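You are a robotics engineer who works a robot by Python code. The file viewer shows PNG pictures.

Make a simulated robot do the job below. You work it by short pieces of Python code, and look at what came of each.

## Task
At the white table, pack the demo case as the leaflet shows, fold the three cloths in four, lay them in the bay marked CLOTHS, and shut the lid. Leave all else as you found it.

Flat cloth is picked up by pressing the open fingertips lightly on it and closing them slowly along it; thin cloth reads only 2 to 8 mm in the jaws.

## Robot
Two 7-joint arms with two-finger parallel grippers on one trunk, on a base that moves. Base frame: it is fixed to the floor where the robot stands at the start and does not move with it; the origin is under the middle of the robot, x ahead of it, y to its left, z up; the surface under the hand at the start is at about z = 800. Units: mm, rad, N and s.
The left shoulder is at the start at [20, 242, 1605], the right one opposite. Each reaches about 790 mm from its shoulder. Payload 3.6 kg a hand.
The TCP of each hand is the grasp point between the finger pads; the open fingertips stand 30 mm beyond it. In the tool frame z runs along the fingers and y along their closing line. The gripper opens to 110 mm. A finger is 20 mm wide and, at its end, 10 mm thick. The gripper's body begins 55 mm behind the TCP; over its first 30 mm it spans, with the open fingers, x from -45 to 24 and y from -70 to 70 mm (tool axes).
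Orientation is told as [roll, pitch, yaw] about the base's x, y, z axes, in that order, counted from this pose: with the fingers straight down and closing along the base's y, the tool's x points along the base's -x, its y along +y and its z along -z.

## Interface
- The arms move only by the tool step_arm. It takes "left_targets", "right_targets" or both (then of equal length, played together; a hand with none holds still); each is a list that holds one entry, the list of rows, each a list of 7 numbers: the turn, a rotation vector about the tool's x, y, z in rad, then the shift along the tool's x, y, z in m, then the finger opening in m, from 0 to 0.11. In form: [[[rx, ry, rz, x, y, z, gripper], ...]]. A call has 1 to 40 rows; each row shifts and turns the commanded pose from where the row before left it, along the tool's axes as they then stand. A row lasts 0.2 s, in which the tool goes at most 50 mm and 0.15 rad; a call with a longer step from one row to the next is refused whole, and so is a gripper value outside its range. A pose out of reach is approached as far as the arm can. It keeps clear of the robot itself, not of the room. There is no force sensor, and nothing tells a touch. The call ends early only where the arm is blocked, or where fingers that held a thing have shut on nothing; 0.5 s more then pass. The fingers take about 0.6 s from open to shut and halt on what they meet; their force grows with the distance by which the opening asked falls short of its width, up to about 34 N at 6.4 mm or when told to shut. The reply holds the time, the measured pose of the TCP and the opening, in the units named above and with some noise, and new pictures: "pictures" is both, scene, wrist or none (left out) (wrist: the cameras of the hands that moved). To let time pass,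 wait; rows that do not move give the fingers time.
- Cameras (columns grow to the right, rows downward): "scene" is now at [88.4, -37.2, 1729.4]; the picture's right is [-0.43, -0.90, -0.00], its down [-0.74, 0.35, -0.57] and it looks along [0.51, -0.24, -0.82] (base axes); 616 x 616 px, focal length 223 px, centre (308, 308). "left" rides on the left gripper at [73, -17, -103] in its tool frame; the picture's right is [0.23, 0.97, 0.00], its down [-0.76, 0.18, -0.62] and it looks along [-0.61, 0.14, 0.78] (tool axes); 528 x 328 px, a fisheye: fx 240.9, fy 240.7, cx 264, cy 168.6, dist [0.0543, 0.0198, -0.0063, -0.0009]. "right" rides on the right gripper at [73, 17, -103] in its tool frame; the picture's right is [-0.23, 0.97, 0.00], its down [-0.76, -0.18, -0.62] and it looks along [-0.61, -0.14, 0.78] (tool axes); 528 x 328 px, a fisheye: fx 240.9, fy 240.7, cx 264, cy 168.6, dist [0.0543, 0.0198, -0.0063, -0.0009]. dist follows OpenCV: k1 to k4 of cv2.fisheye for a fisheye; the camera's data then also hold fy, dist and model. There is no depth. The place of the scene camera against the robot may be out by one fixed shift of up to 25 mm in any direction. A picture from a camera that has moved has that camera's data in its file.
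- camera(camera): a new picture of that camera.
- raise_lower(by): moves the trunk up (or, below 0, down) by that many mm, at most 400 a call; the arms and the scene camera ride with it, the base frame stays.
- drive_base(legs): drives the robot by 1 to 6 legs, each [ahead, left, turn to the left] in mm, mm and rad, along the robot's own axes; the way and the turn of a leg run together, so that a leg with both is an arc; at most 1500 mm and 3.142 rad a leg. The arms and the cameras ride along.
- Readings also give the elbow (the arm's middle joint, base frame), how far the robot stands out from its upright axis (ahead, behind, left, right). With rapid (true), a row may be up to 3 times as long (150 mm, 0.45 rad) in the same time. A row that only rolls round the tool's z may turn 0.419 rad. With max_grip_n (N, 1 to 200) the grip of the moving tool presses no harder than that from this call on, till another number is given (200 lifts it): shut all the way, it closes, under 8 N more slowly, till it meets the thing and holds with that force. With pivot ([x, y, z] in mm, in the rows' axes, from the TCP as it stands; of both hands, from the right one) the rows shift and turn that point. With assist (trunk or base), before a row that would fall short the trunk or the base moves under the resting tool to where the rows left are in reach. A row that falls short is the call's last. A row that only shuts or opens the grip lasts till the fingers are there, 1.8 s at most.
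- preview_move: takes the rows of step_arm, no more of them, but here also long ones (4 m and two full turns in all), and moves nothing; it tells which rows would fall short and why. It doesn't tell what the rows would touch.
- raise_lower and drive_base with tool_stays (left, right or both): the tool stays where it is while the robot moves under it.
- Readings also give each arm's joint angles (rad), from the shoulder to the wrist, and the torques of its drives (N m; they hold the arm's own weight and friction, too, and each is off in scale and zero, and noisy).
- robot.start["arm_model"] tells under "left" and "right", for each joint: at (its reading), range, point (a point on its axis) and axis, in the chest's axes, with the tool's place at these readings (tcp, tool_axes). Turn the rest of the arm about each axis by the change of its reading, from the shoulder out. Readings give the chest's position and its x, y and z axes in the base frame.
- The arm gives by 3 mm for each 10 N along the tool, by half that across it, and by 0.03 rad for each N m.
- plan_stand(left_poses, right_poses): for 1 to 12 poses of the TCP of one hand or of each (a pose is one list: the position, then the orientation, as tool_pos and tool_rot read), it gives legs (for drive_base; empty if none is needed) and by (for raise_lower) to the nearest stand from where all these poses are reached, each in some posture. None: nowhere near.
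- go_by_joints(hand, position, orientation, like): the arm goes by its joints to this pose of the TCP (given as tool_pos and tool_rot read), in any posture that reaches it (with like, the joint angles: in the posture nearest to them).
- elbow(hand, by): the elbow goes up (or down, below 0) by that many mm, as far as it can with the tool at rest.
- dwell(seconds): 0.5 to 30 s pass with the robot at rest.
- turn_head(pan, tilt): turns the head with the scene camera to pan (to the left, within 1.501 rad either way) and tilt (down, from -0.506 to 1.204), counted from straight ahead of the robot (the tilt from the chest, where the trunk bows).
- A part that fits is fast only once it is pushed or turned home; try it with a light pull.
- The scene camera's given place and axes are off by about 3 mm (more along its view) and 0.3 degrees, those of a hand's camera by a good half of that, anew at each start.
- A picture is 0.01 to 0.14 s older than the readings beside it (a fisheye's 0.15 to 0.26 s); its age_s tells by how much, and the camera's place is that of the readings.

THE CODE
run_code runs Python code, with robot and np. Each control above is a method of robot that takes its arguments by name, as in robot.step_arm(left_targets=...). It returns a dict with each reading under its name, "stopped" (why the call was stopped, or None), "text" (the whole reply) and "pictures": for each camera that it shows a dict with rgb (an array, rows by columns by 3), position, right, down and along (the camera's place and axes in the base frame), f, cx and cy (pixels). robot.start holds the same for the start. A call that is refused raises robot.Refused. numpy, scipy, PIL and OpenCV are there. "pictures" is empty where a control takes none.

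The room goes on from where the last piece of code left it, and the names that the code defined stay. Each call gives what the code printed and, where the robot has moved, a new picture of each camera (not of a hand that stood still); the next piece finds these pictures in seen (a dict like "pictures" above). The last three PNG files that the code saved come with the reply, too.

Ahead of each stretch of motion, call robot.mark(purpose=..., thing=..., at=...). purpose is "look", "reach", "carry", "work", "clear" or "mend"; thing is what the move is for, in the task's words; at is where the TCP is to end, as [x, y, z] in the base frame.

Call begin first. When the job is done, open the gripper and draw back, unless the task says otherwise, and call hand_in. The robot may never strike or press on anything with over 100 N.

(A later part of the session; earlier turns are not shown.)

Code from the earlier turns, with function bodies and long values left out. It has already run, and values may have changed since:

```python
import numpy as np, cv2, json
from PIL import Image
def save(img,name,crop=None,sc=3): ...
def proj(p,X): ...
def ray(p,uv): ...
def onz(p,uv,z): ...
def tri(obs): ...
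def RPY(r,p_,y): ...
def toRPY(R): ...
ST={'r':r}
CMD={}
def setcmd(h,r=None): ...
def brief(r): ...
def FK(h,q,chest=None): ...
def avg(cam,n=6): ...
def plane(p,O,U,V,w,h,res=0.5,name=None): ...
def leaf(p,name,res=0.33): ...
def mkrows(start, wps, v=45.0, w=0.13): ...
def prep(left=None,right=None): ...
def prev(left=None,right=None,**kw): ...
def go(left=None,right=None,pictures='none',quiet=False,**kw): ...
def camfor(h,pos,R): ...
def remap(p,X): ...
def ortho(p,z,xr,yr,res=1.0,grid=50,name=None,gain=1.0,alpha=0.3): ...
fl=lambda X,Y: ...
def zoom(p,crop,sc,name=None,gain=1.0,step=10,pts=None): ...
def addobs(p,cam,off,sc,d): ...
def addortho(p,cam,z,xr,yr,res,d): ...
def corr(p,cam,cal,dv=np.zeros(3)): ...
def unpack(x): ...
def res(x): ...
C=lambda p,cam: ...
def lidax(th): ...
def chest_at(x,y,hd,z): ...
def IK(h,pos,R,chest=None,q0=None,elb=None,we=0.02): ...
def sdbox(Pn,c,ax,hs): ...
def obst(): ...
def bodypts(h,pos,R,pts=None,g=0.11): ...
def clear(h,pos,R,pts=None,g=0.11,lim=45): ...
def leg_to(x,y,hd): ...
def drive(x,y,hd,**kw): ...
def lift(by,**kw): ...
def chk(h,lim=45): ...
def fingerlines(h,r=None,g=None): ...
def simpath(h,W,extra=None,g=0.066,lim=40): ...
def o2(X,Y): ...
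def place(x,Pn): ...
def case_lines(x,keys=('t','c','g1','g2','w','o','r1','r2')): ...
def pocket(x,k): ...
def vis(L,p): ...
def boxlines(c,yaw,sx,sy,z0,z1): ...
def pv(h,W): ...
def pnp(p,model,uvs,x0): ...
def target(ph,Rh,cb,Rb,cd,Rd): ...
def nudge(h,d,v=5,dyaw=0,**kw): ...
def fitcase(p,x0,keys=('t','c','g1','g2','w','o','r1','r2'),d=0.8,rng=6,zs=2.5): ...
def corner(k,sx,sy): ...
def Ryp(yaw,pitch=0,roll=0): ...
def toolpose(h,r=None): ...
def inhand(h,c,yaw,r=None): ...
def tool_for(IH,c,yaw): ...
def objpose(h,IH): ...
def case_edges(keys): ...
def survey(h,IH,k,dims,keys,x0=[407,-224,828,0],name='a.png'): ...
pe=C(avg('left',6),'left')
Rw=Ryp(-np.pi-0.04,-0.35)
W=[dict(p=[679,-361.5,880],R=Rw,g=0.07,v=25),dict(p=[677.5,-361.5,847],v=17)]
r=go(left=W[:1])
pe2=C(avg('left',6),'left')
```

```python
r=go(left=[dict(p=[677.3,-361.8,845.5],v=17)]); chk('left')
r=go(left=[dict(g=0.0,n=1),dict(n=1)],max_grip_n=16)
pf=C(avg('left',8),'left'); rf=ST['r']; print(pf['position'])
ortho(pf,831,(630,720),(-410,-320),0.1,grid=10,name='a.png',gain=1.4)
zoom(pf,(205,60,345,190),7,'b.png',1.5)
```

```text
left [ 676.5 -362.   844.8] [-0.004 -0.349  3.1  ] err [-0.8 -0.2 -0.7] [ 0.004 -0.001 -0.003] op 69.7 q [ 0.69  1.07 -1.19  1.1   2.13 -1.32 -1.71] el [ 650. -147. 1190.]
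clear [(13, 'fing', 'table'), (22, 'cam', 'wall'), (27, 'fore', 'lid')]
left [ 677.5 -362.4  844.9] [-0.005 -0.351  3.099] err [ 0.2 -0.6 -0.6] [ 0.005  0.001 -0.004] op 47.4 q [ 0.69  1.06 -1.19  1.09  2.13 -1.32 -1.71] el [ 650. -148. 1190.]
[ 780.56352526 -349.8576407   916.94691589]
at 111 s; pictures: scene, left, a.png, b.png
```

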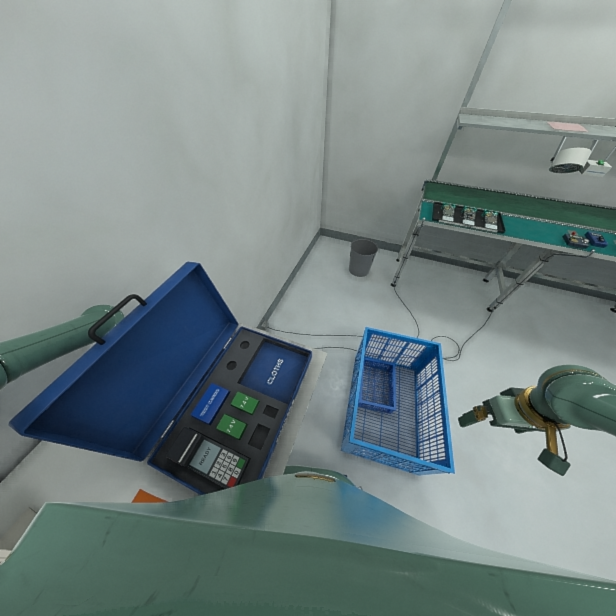

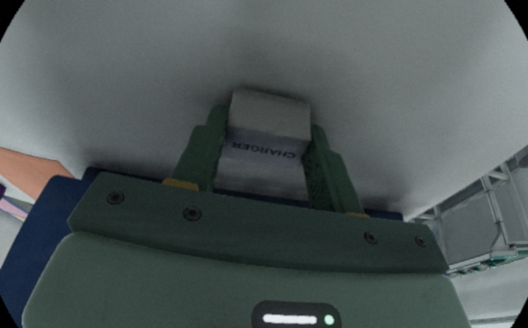

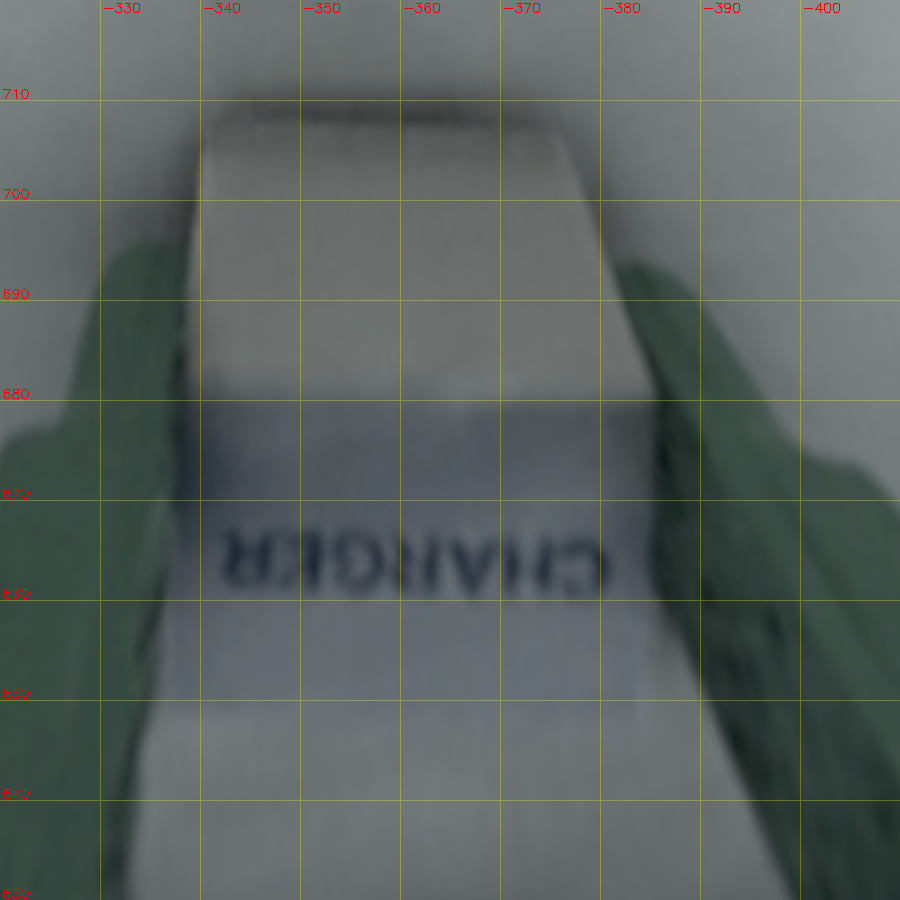

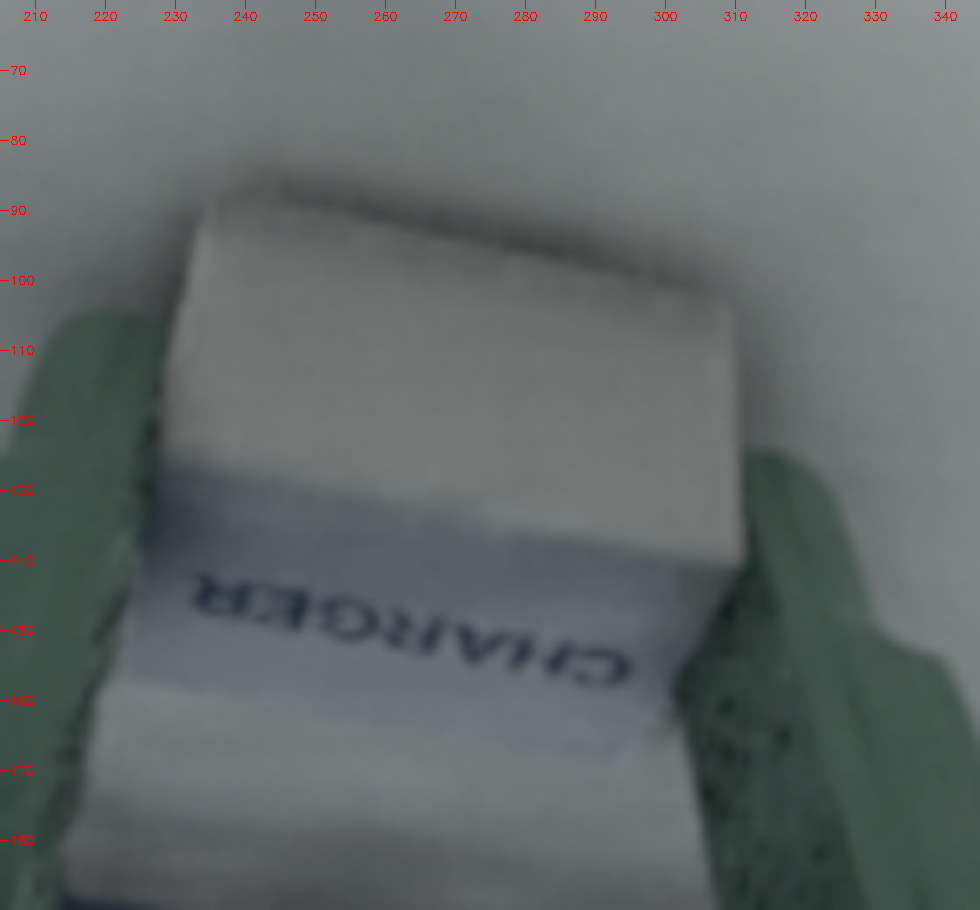

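```python
IH=inhand('left',[666.3,-361.3,832.8],np.pi-0.04,rf); WD=(32.5,47,33.5)
robot.mark(purpose="carry",thing="white charger",at=[310,-308,866])
r=lift(145); chk('left')
pk=pocket([407,-225,830,-0.006],'w'); tp,tR=tool_for(IH,pk+[0,0,33.5+13],-0.006); print(tp,toRPY(tR))
W=[dict(p=[678,-260,1080],R=Ryp(-np.pi+0.05,-0.35)),dict(p=[678,-190,1105],R=Ryp(-2.9,-0.33)),dict(p=[690,-75,1115],R=Ryp(-1.9,-0.15)),dict(p=[595,-50,1085],R=Ryp(-0.7,-0.15)),dict(p=[500,-75,1015],R=Ryp(-0.2,-0.2))]
W2=[dict(p=[400,-220,945],R=Ryp(-0.05,-0.3)),dict(p=[tp[0]+5,tp[1],915],R=tR),dict(p=tp,v=20)]
print(pv('left',W)); print(pv('left',W+W2+[dict(p=tp-[0,0,24])])); simpath('left',W,g=0.05,lim=25)
```

```text
[440.0, 310.0, 600.0, 610.0] chest [127.2, -139.6, 1469.0] [0.2675, -0.9635, -0.0096]
left [ 677.8 -362.3  989.4] [-0.002 -0.349  3.105] op 47.4 q [ 0.46  0.93 -0.72  1.01  1.93 -1.56 -1.63] el [ 624. -134. 1297.]
right [-173.6 -513.5 1067.7] [ 0.005  0.004 -1.305] op 109.9 q [ 0.29  1.33 -0.87  2.03  1.47 -1.39  1.1 ] el [-375. -345. 1381.]
stopped: None t 113.1
clear [(20, 'cam', 'wall'), (31, 'body', 'lid'), (44, 'wrist', 'wall')]
[ 309.29424888 -306.71680159  888.6       ] [-0.005      -0.351      -0.00859265]
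(28, 'every row is in reach')
(39, 'every row is in reach')
[ 678. -337. 1012.] 0.0 [ 0.4  1.1 -0.7  1.2  2.  -1.5 -1.6] [ 641.  -99. 1319.] [(21, 'cam', 'wall')]
[ 678. -311. 1035.] 0.0 [ 0.3  1.2 -0.7  1.4  2.1 -1.5 -1.5] [ 654.  -71. 1348.] [(21, 'cam', 'wall')]
[ 678. -286. 1057.] 0.0 [ 0.2  1.3 -0.7  1.5  2.1 -1.3 -1.5] [ 664.  -48. 1385.] [(21, 'cam', 'wall')]
[ 678. -260. 1080.] 0.0 [ 0.1  1.5 -0.7  1.6  2.2 -1.2 -1.6] [ 671.  -35. 1430.] [(22, 'cam', 'wall')]
[ 678. -225. 1092.] 0.0 [ 0.   1.7 -0.8  1.7  2.3 -1.  -1.7] [ 672.  -28. 1481.] []
[ 678. -190. 1105.] 0.0 [ 0.1  1.8 -1.   1.8  2.4 -0.8 -1.8] [ 667.  -22. 1520.] []
[ 680. -176. 1106.] 0.0 [ 0.1  1.9 -1.1  1.8  2.5 -0.7 -1.8] [ 664.  -21. 1533.] []
[ 681. -161. 1108.] 0.0 [ 0.1  1.9 -1.1  1.8  2.5 -0.6 -1.8] [ 661.  -19. 1544.] []
[ 682. -147. 1109.] 0.0 [ 0.1  1.9 -1.2  1.9  2.5 -0.5 -1.8] [ 658.  -17. 1554.] []
[ 684. -132. 1110.] 0.0 [ 0.1  2.  -1.3  1.9  2.6 -0.4 -1.7] [ 655.  -15. 1562.] []
[ 686. -118. 1111.] 0.0 [ 0.1  2.  -1.3  1.9  2.6 -0.4 -1.7] [ 652.  -13. 1569.] []
[ 687. -104. 1112.] 0.0 [ 0.1  2.  -1.4  2.   2.6 -0.3 -1.7] [ 649.  -11. 1575.] []
[ 688.  -89. 1114.] 0.0 [ 0.1  2.  -1.4  2.   2.7 -0.2 -1.6] [ 646.   -8. 1579.] []
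[ 690.  -75. 1115.] 0.0 [ 0.1  2.  -1.5  2.   2.7 -0.2 -1.6] [ 644.   -5. 1584.] []
[ 680.  -72. 1112.] 0.0 [ 0.1  2.  -1.5  2.   2.8 -0.1 -1.6] [ 644.   -6. 1584.] []
[ 671.  -70. 1109.] 0.0 [ 0.1  2.  -1.5  2.1  2.8 -0.  -1.5] [ 644.   -5. 1583.] []
[ 662.  -68. 1106.] 0.0 [ 0.1  2.  -1.5  2.1  2.8  0.1 -1.5] [ 644.   -4. 1581.] []
[ 652.  -65. 1103.] 0.0 [ 0.1  2.  -1.6  2.1  2.9  0.1 -1.5] [ 645.   -1. 1578.] []
[ 642.  -62. 1100.] 0.0 [ 0.2  2.  -1.6  2.2  2.9  0.2 -1.4] [ 645.    1. 1575.] []
[ 633.  -60. 1097.] 0.0 [ 0.2  2.  -1.6  2.2  2.9  0.3 -1.3] [ 646.    4. 1571.] []
[ 624.  -58. 1094.] 0.0 [ 0.2  2.  -1.7  2.2  2.9  0.3 -1.3] [ 646.    6. 1566.] []
[ 614.  -55. 1091.] 0.0 [ 0.2  2.  -1.7  2.3  2.9  0.4 -1.2] [ 647.    9. 1561.] []
[ 604.  -52. 1088.] 0.0 [ 0.3  2.  -1.8  2.3  2.9  0.5 -1.1] [ 648.   12. 1555.] []
[ 595.  -50. 1085.] 0.0 [ 0.3  1.9 -1.8  2.3  2.9  0.6 -1.1] [ 649.   15. 1548.] []
[ 571.  -56. 1068.] 0.0 [ 0.3  1.8 -1.8  2.4  2.8  0.7 -1. ] [ 657.   11. 1517.] []
[ 548.  -62. 1050.] 0.0 [ 0.3  1.7 -1.9  2.4  2.8  0.9 -0.9] [ 664.    3. 1482.] []
[ 524.  -69. 1032.] 0.0 [ 0.3  1.6 -1.9  2.4  2.7  1.1 -0.8] [ 666.   -9. 1443.] []
[ 500.  -75. 1015.] 0.0 [ 0.3  1.5 -1.9  2.3  2.7  1.3 -0.7] [ 664.  -22. 1405.] []
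at 113 s; pictures: scene, right, left
```

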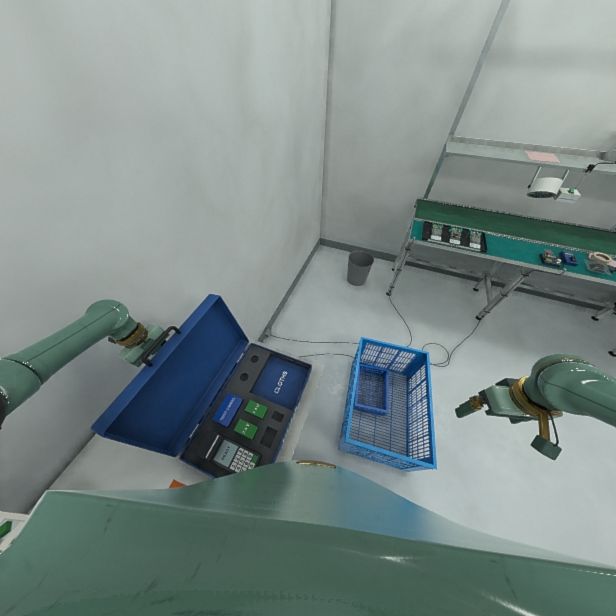

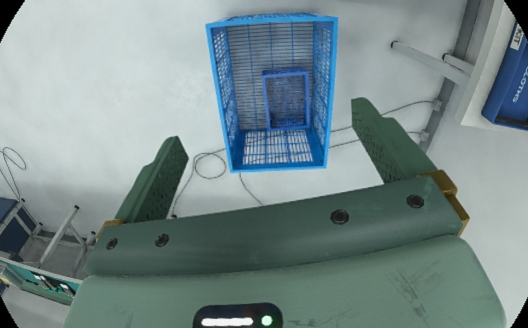

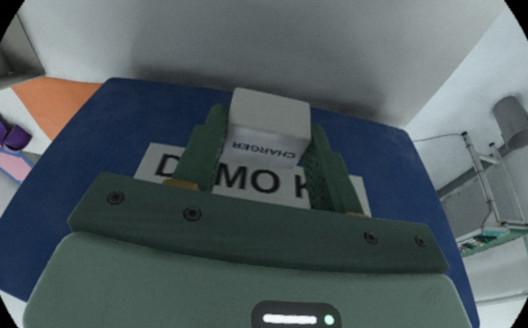

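```python
r=go(left=W); chk('left')
t=pv('left',W2+[dict(p=tp-[0,0,24])]); print(t); simpath('left',W2,g=0.05,lim=25)
```

```text
left [ 500.   -74.2 1016.3] [ 0.002 -0.199 -0.206] err [0.  0.8 1.3] [ 0.002  0.001 -0.006] op 47.4 q [-0.14  1.46 -1.41  2.35  2.7   1.26 -0.79] el [ 660.   -7. 1407.]
clear []
(11, 'every row is in reach')
[ 480. -104. 1001.] 0.0 [-0.1  1.3 -1.4  2.3  2.7  1.4 -0.9] [ 649.  -11. 1366.] []
[ 460. -133.  987.] 0.0 [-0.   1.2 -1.4  2.3  2.7  1.6 -1. ] [ 635.  -21. 1327.] []
[ 440. -162.  973.] 0.0 [ 0.1  1.1 -1.4  2.2  2.7  1.7 -1. ] [ 617.  -37. 1292.] []
[ 420. -191.  959.] 0.0 [ 0.1  0.9 -1.4  2.1  2.7  1.8 -1.1] [ 597.  -57. 1261.] []
[ 400. -220.  945.] 0.0 [ 0.2  0.8 -1.4  2.   2.7  1.9 -1.1] [ 574.  -80. 1236.] []
[ 371. -249.  935.] 0.0 [ 0.2  0.7 -1.4  1.9  2.7  1.9 -1.2] [ 546. -107. 1214.] []
[ 343. -278.  925.] 0.0 [ 0.3  0.5 -1.4  1.8  2.7  2.  -1.2] [ 515. -134. 1197.] []
[ 314. -307.  915.] 0.0 [ 0.3  0.4 -1.4  1.7  2.7  2.  -1.2] [ 481. -159. 1186.] []
[ 312. -307.  902.] 0.0 [ 0.3  0.4 -1.4  1.6  2.7  2.  -1.2] [ 473. -157. 1182.] []
[ 309. -307.  889.] 0.0 [ 0.3  0.3 -1.4  1.5  2.7  1.9 -1.2] [ 465. -155. 1179.] [(19, 'fing', 'case')]
at 119 s; pictures: scene, left
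```

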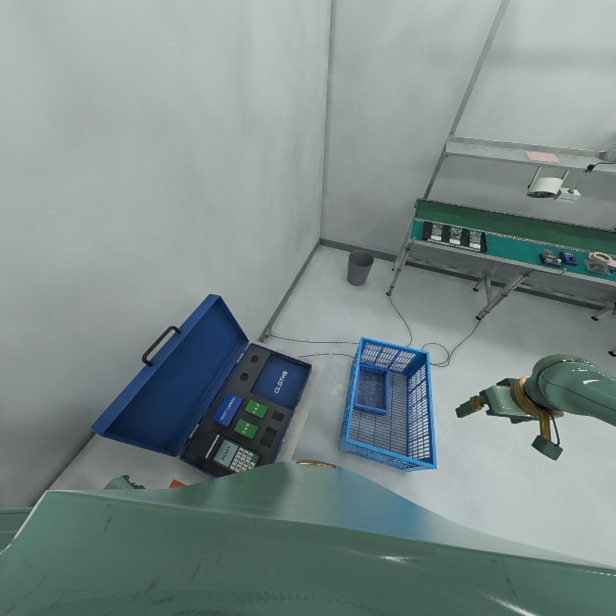

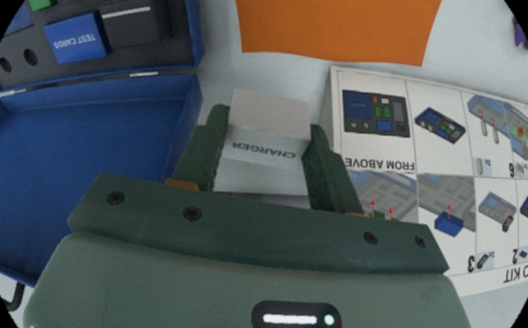

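```python
r=go(left=W2); chk('left'); KW=('w','o','r1','r2','b')
xc,d,p=survey('left',IH,'w',WD,KW)
sc=C(avg('scene',8),'scene'); zoom(sc,(220,390,340,490),9,'b.png',1.5)
```

```text
left [ 308.7 -306.1  890.1] [ 0.    -0.349 -0.01 ] err [-0.6  0.6  1.5] [0.005 0.002 0.   ] op 47.4 q [ 0.16  0.32 -1.21  1.56  2.55  1.93 -1.3 ] el [ 449. -127. 1169.]
clear [(20, 'fing', 'case')]
case [ 405.782 -224.594  831.952   -0.012] pocket [ 318.8 -306.5  832. ] obj [ 319.9 -306.8  878. ] [ 0.005  0.002 -0.006] d [-1.1  0.2] dyaw -0.006 bottom above foam 12.5
at 122 s; pictures: scene, left, a.png, b.png
```

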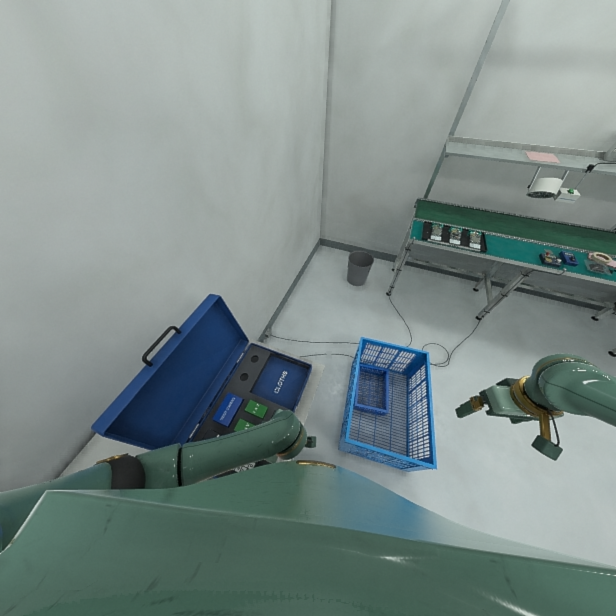

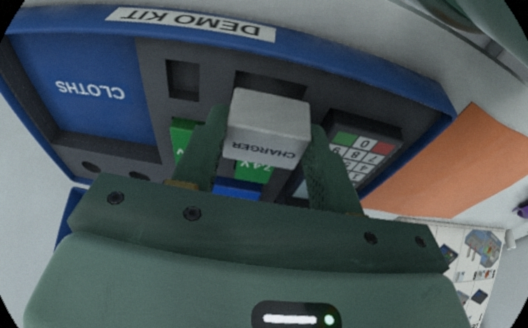

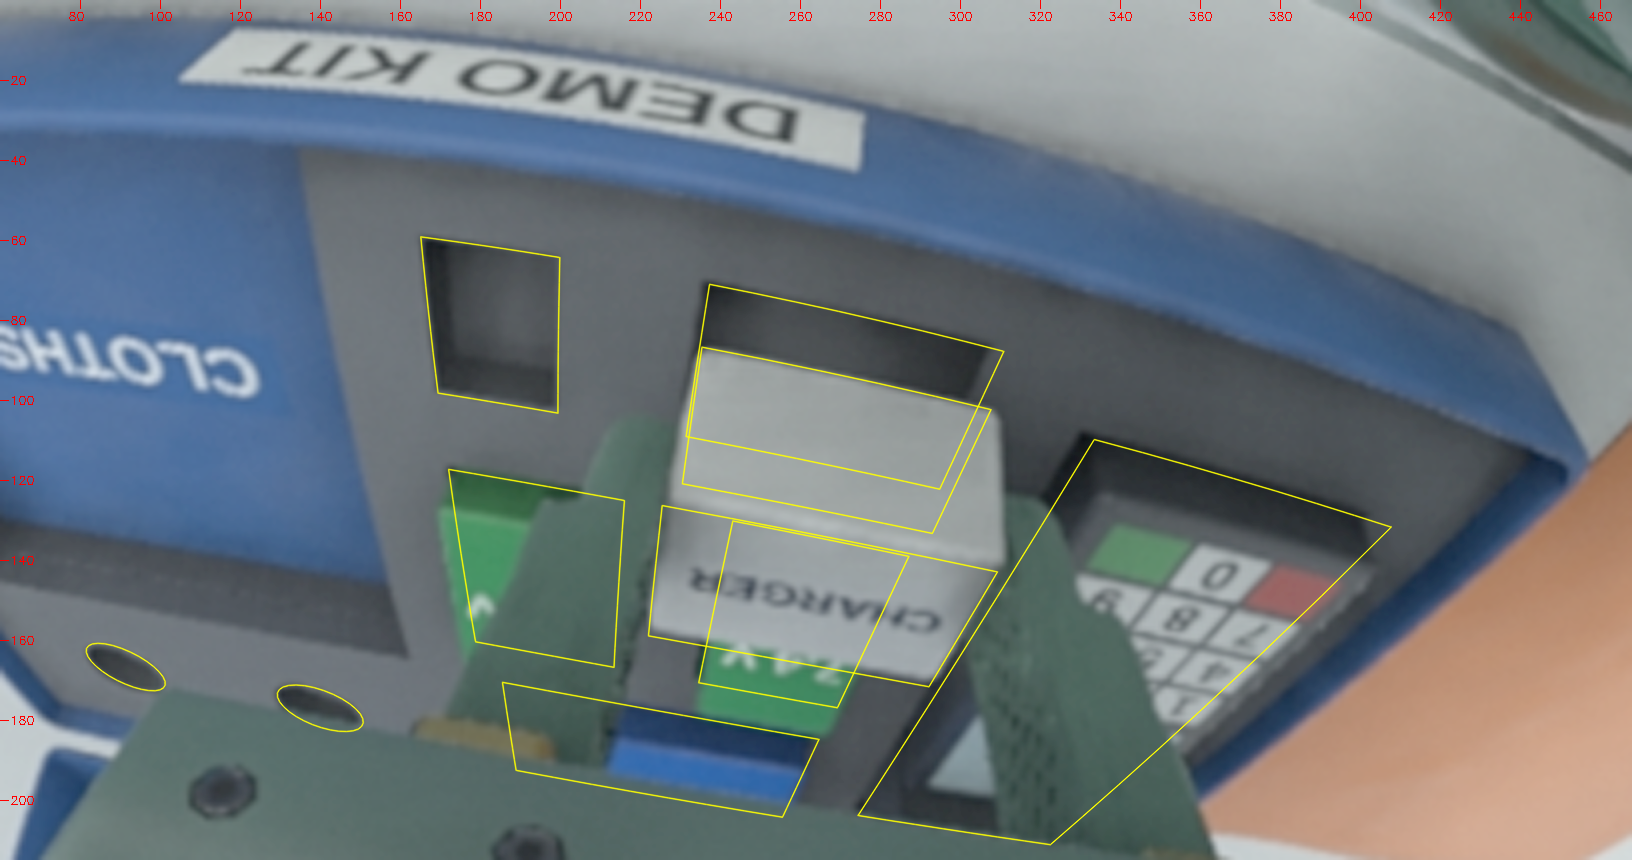

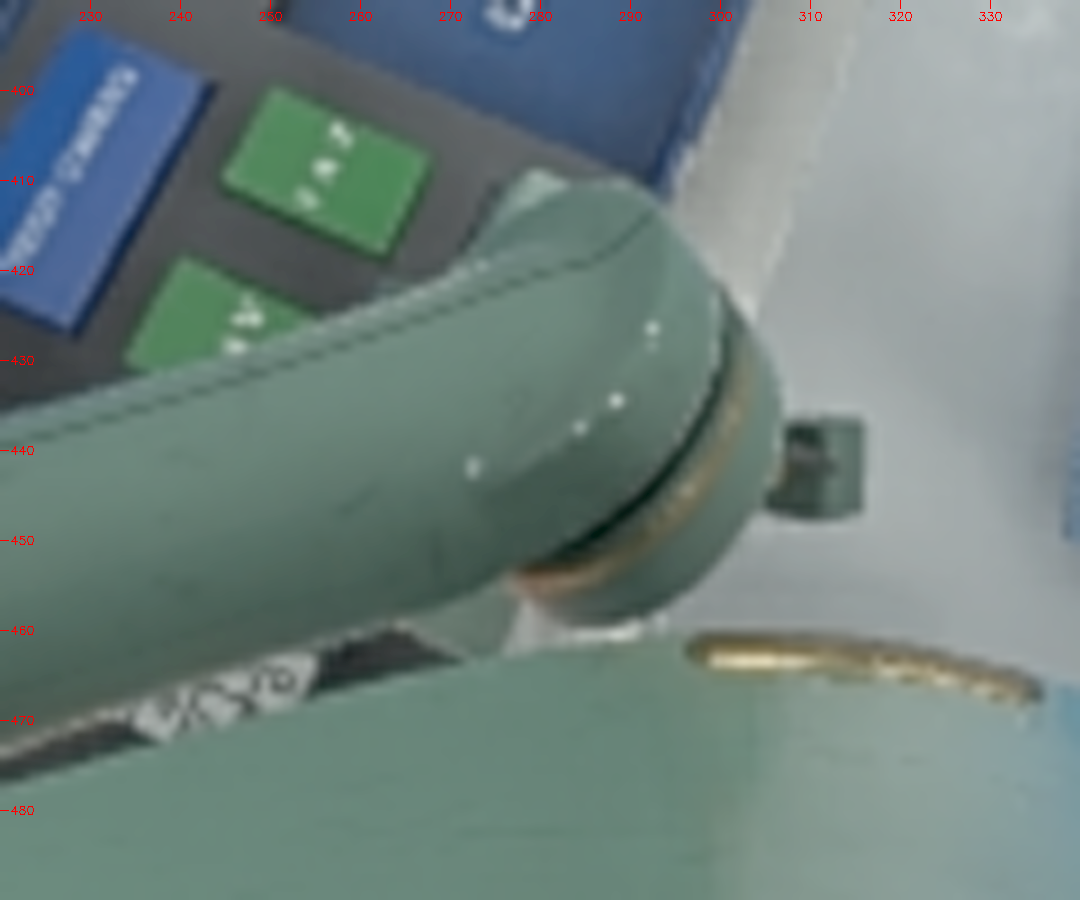

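```python
IH=(IH[0]*[1,0,1]+[0,-0.2,0],IH[1])
r=nudge('left',[-0.8,-0.5,-10],v=5,dyaw=-0.002)
xc,d,p=survey('left',IH,'w',WD,KW,xc)
ortho(p,xc[2],(270,370),(-400,-250),0.1,grid=10,name='b.png',gain=1.6)
```

```text
left [ 308.5 -306.2  880.2] [ 0.    -0.349 -0.01 ] err [0.  1.  1.6] [0.005 0.002 0.002] op 47.4 q [ 0.15  0.3  -1.2   1.51  2.56  1.88 -1.28] el [ 444. -126. 1168.]
case [ 406.328 -224.446  829.018   -0.01 ] pocket [ 319.5 -306.5  829. ] obj [ 319.7 -306.5  868.1] [ 0.005  0.002 -0.006] d [-0.2  0. ] dyaw -0.005 bottom above foam 5.6
at 123 s; pictures: scene, left, a.png, b.png
```

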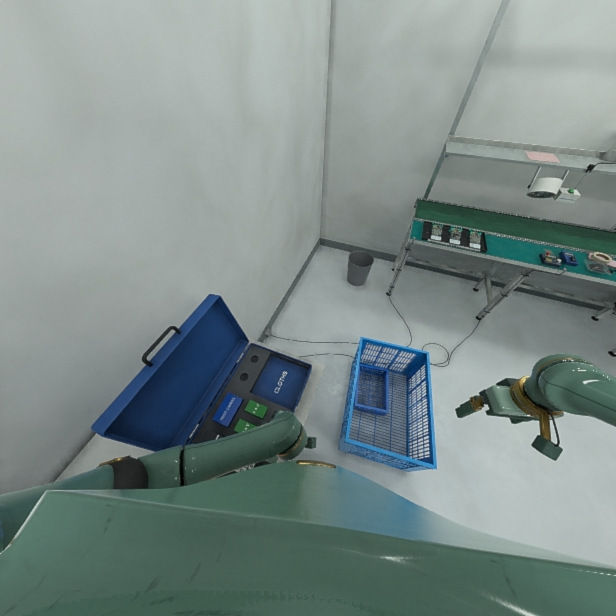

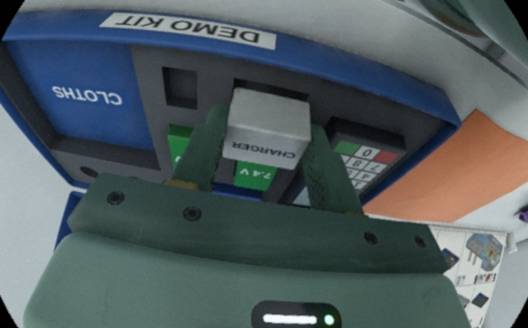

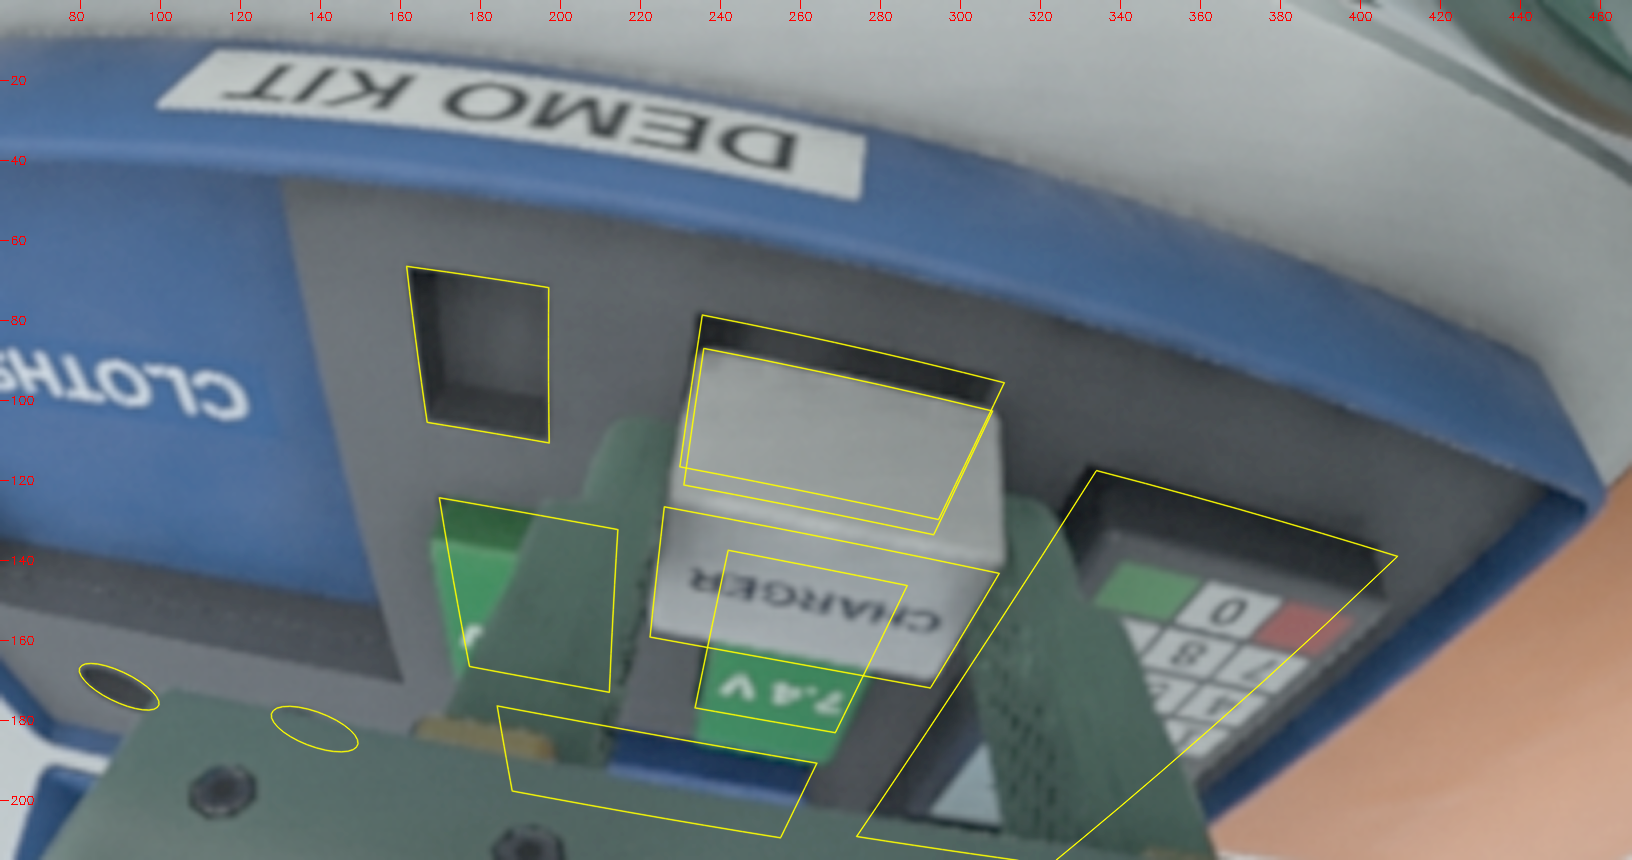

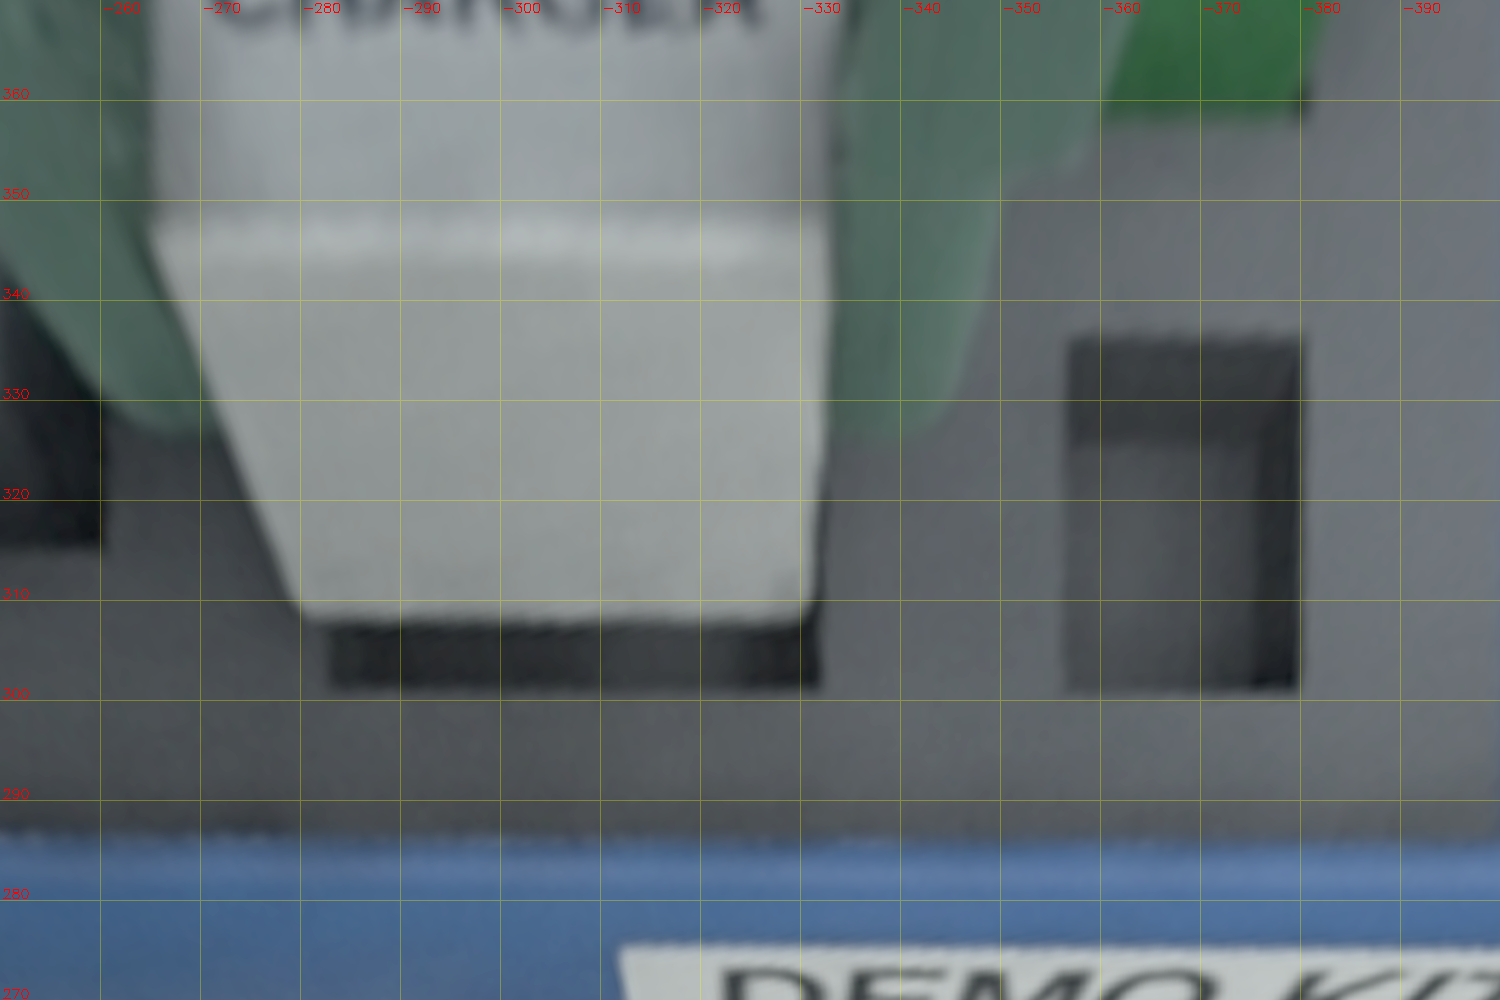

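```python
p_before=p
r=nudge('left',[0.7,-1.0,-10],v=3)
xc,d,p=survey('left',IH,'w',WD,KW[1:],xc)
a=zoom(p_before,(205,60,345,190),5,None,1.5); b=zoom(p,(205,60,345,190),5,None,1.5); Image.fromarray(np.hstack([a,b])).save('b.png')
```

```text
left [ 309.9 -306.9  872. ] [-0.002 -0.353 -0.01 ] err [0.7 1.3 3.4] [ 0.003 -0.002  0.002] op 47.4 q [ 0.14  0.29 -1.19  1.47  2.57  1.84 -1.27] el [ 439. -126. 1167.]
case [ 407.147 -223.782  831.129   -0.011] pocket [ 320.2 -305.7  831.1] obj [ 321.2 -307.2  859.9] [ 0.003 -0.002 -0.006] d [-0.9  1.5] dyaw -0.005 bottom above foam -4.7
at 124 s; pictures: scene, left, a.png, b.png
```

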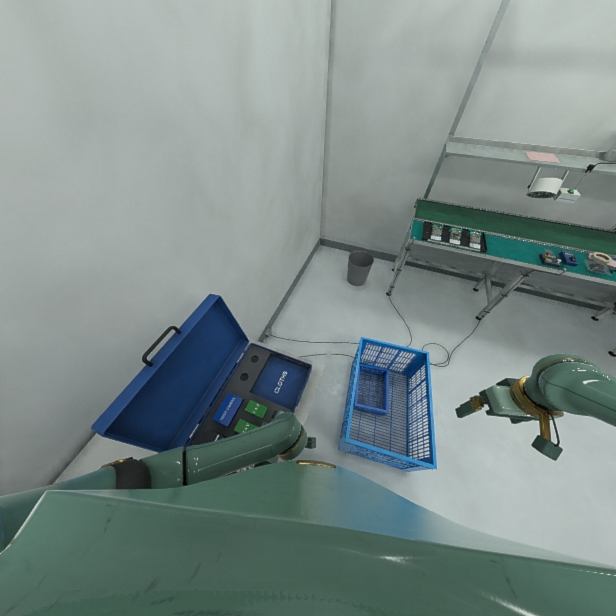

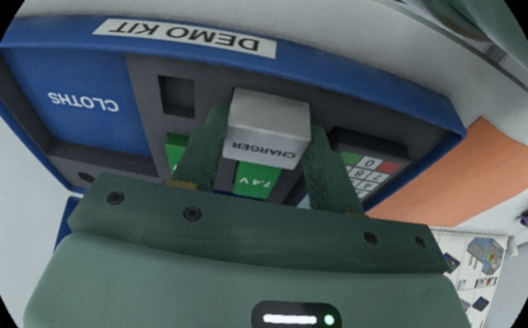

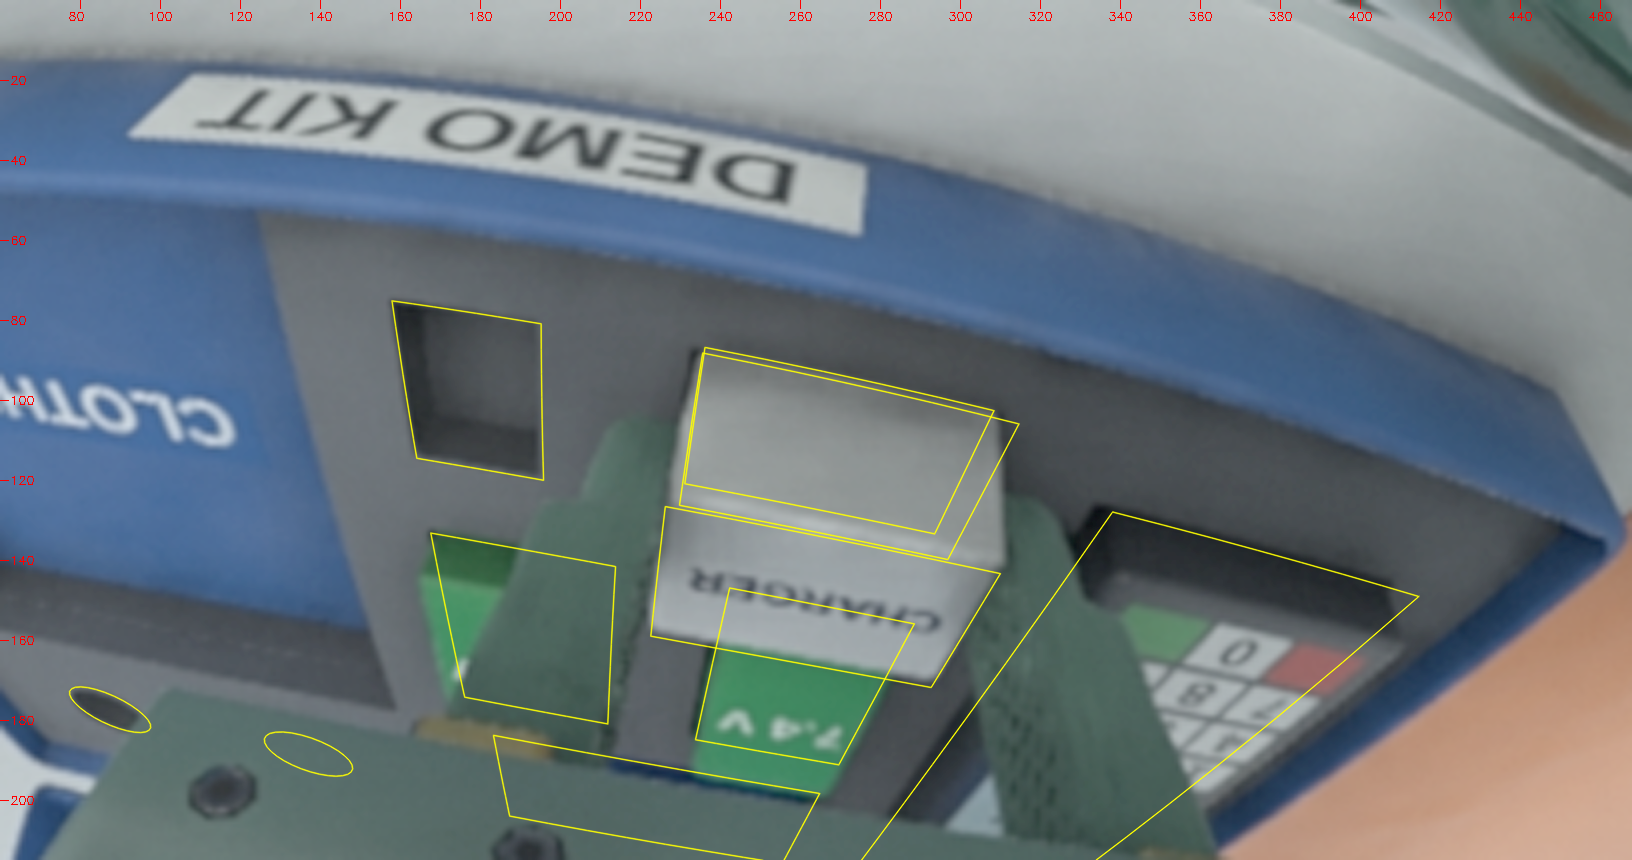

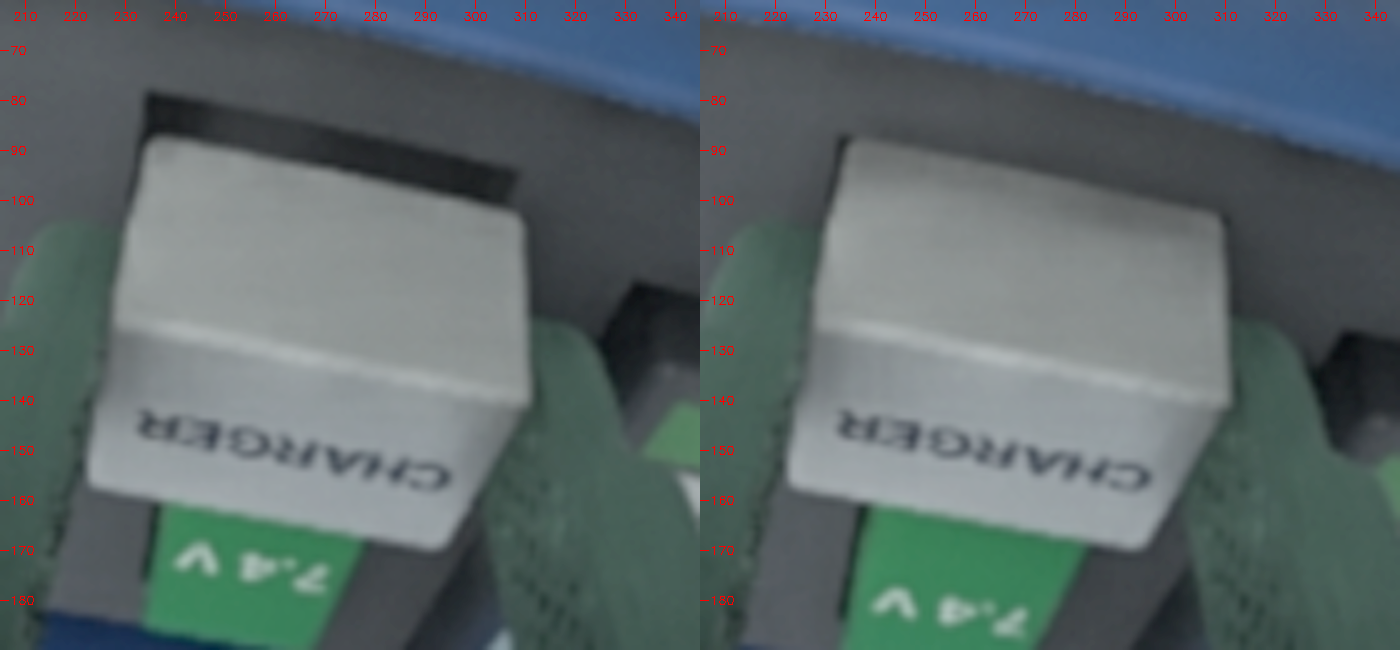

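```python
r=go(left=[dict(p=CMD['left'][0]+[-0.3,-1.8,2.0],n=1),dict(n=1),dict(p=CMD['left'][0]+[-0.3,-1.6,-2],n=2)])
p=C(avg('left',6),'left')
a=zoom(p_before,(205,60,345,190),5,None,1.5); b=zoom(p,(205,60,345,190),5,None,1.5); Image.fromarray(np.hstack([a,b])).save('b.png')
```

```text
left [ 309.1 -308.9  872.4] [ 0.    -0.358 -0.009] err [0.2 0.9 5.8] [ 0.005 -0.007  0.003] op 47.4 q [ 0.15  0.28 -1.19  1.46  2.56  1.85 -1.28] el [ 437. -129. 1167.]
at 125 s; pictures: scene, b.png
```

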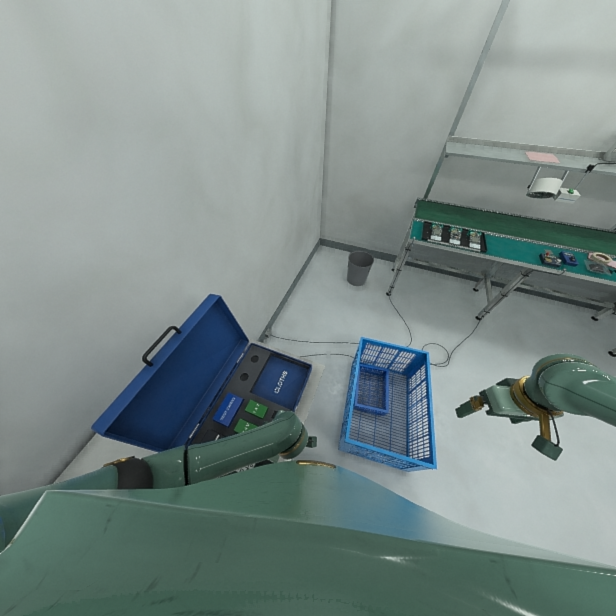

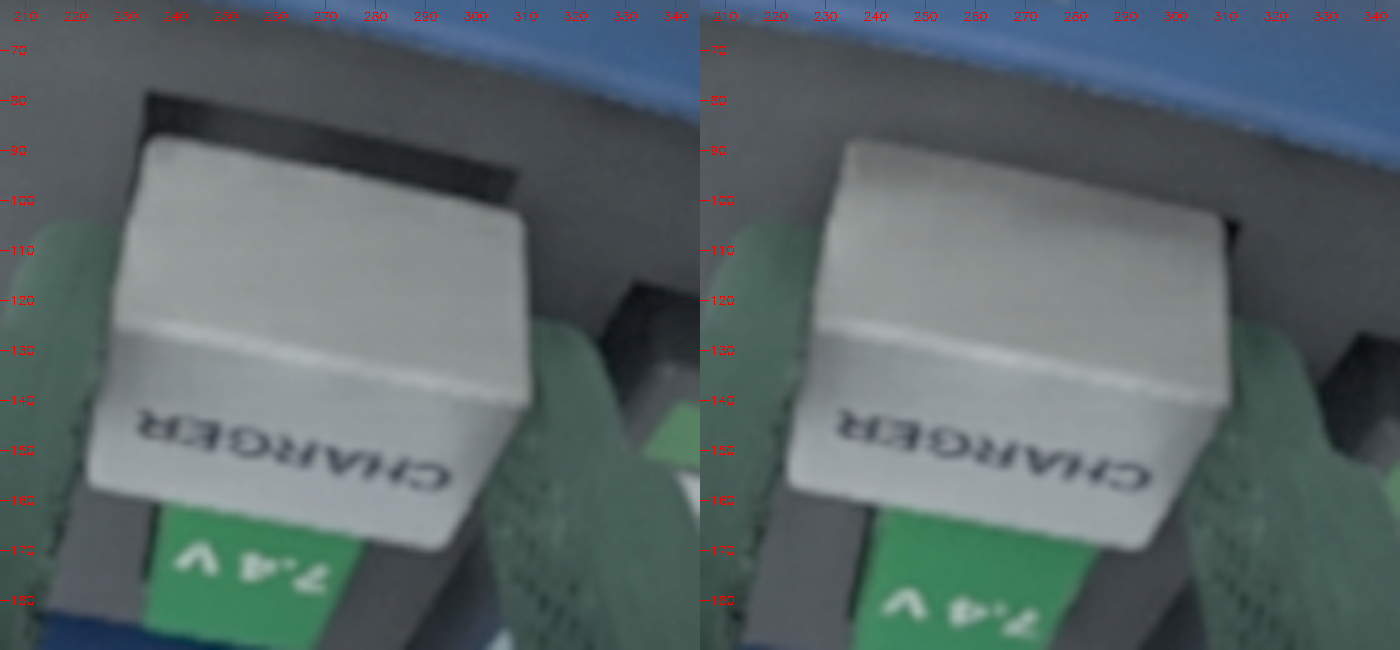

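```python
robot.mark(purpose="mend",thing="white charger",at=[312,-308,862])
b0=CMD['left'][0].copy()
r=go(left=[dict(p=b0+[0.5,0.3,5.5],n=1),dict(p=b0+[3.0,0.9,5.5],n=1),dict(n=1),dict(p=b0+[3.0,0.9,1],n=2)])
p=C(avg('left',6),'left')
a=zoom(p_before,(205,60,345,190),5,None,1.5); b=zoom(p,(205,60,345,190),5,None,1.5); Image.fromarray(np.hstack([a,b])).save('b.png')
```

```text
left [ 311.8 -308.   868.9] [ 0.    -0.349 -0.01 ] err [-0.1  0.9  1.3] [0.005 0.002 0.002] op 47.4 q [ 0.14  0.29 -1.18  1.45  2.57  1.82 -1.27] el [ 439. -126. 1166.]
at 126 s; pictures: scene, left, b.png
```

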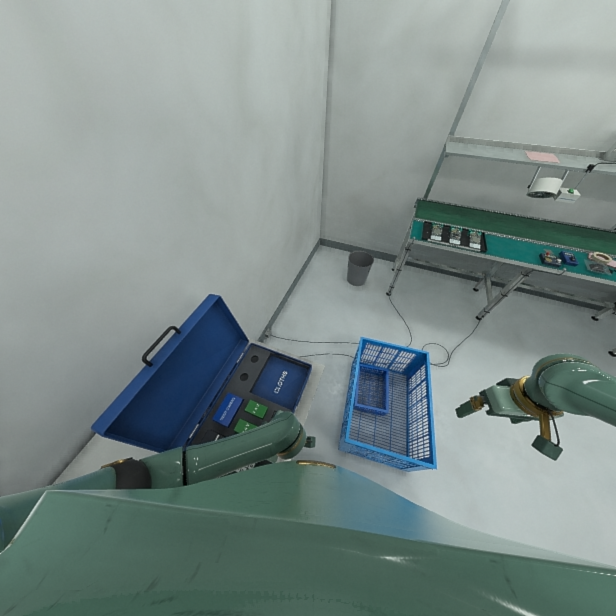

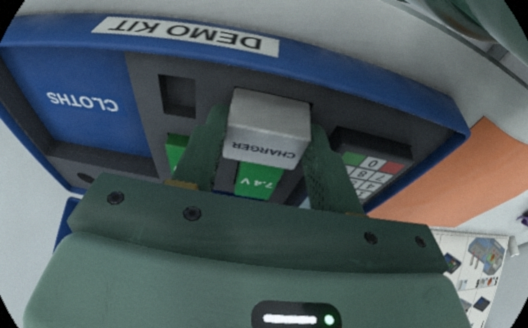

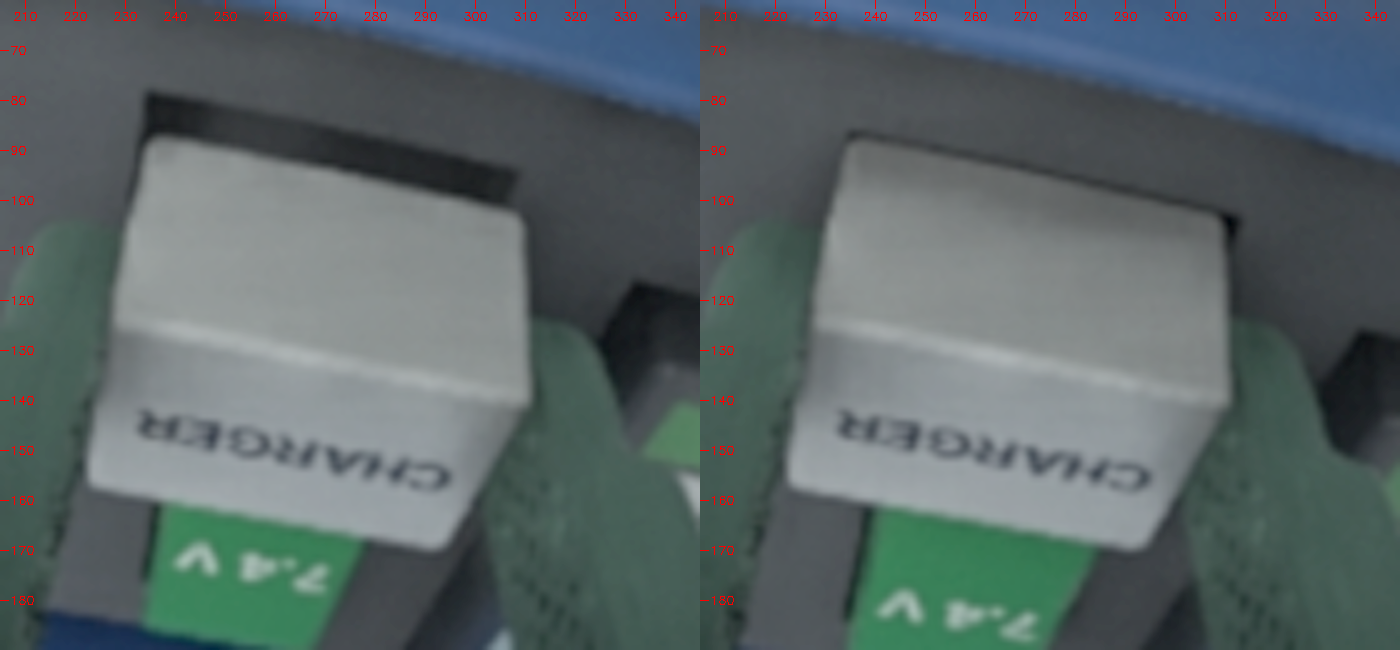

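```python
r=nudge('left',[0,0.9,-5],v=2.5)
p=C(avg('left',6),'left')
a=zoom(p_before,(205,60,345,190),5,None,1.5); b=zoom(p,(205,60,345,190),5,None,1.5); Image.fromarray(np.hstack([a,b])).save('b.png')
```

```text
left [ 311.2 -307.8  864.4] [ 0.    -0.349 -0.01 ] err [-0.7  0.2  1.8] [0.005 0.002 0.002] op 47.4 q [ 0.13  0.28 -1.18  1.43  2.58  1.8  -1.26] el [ 436. -125. 1166.]
at 127 s; pictures: scene, left, b.png
```

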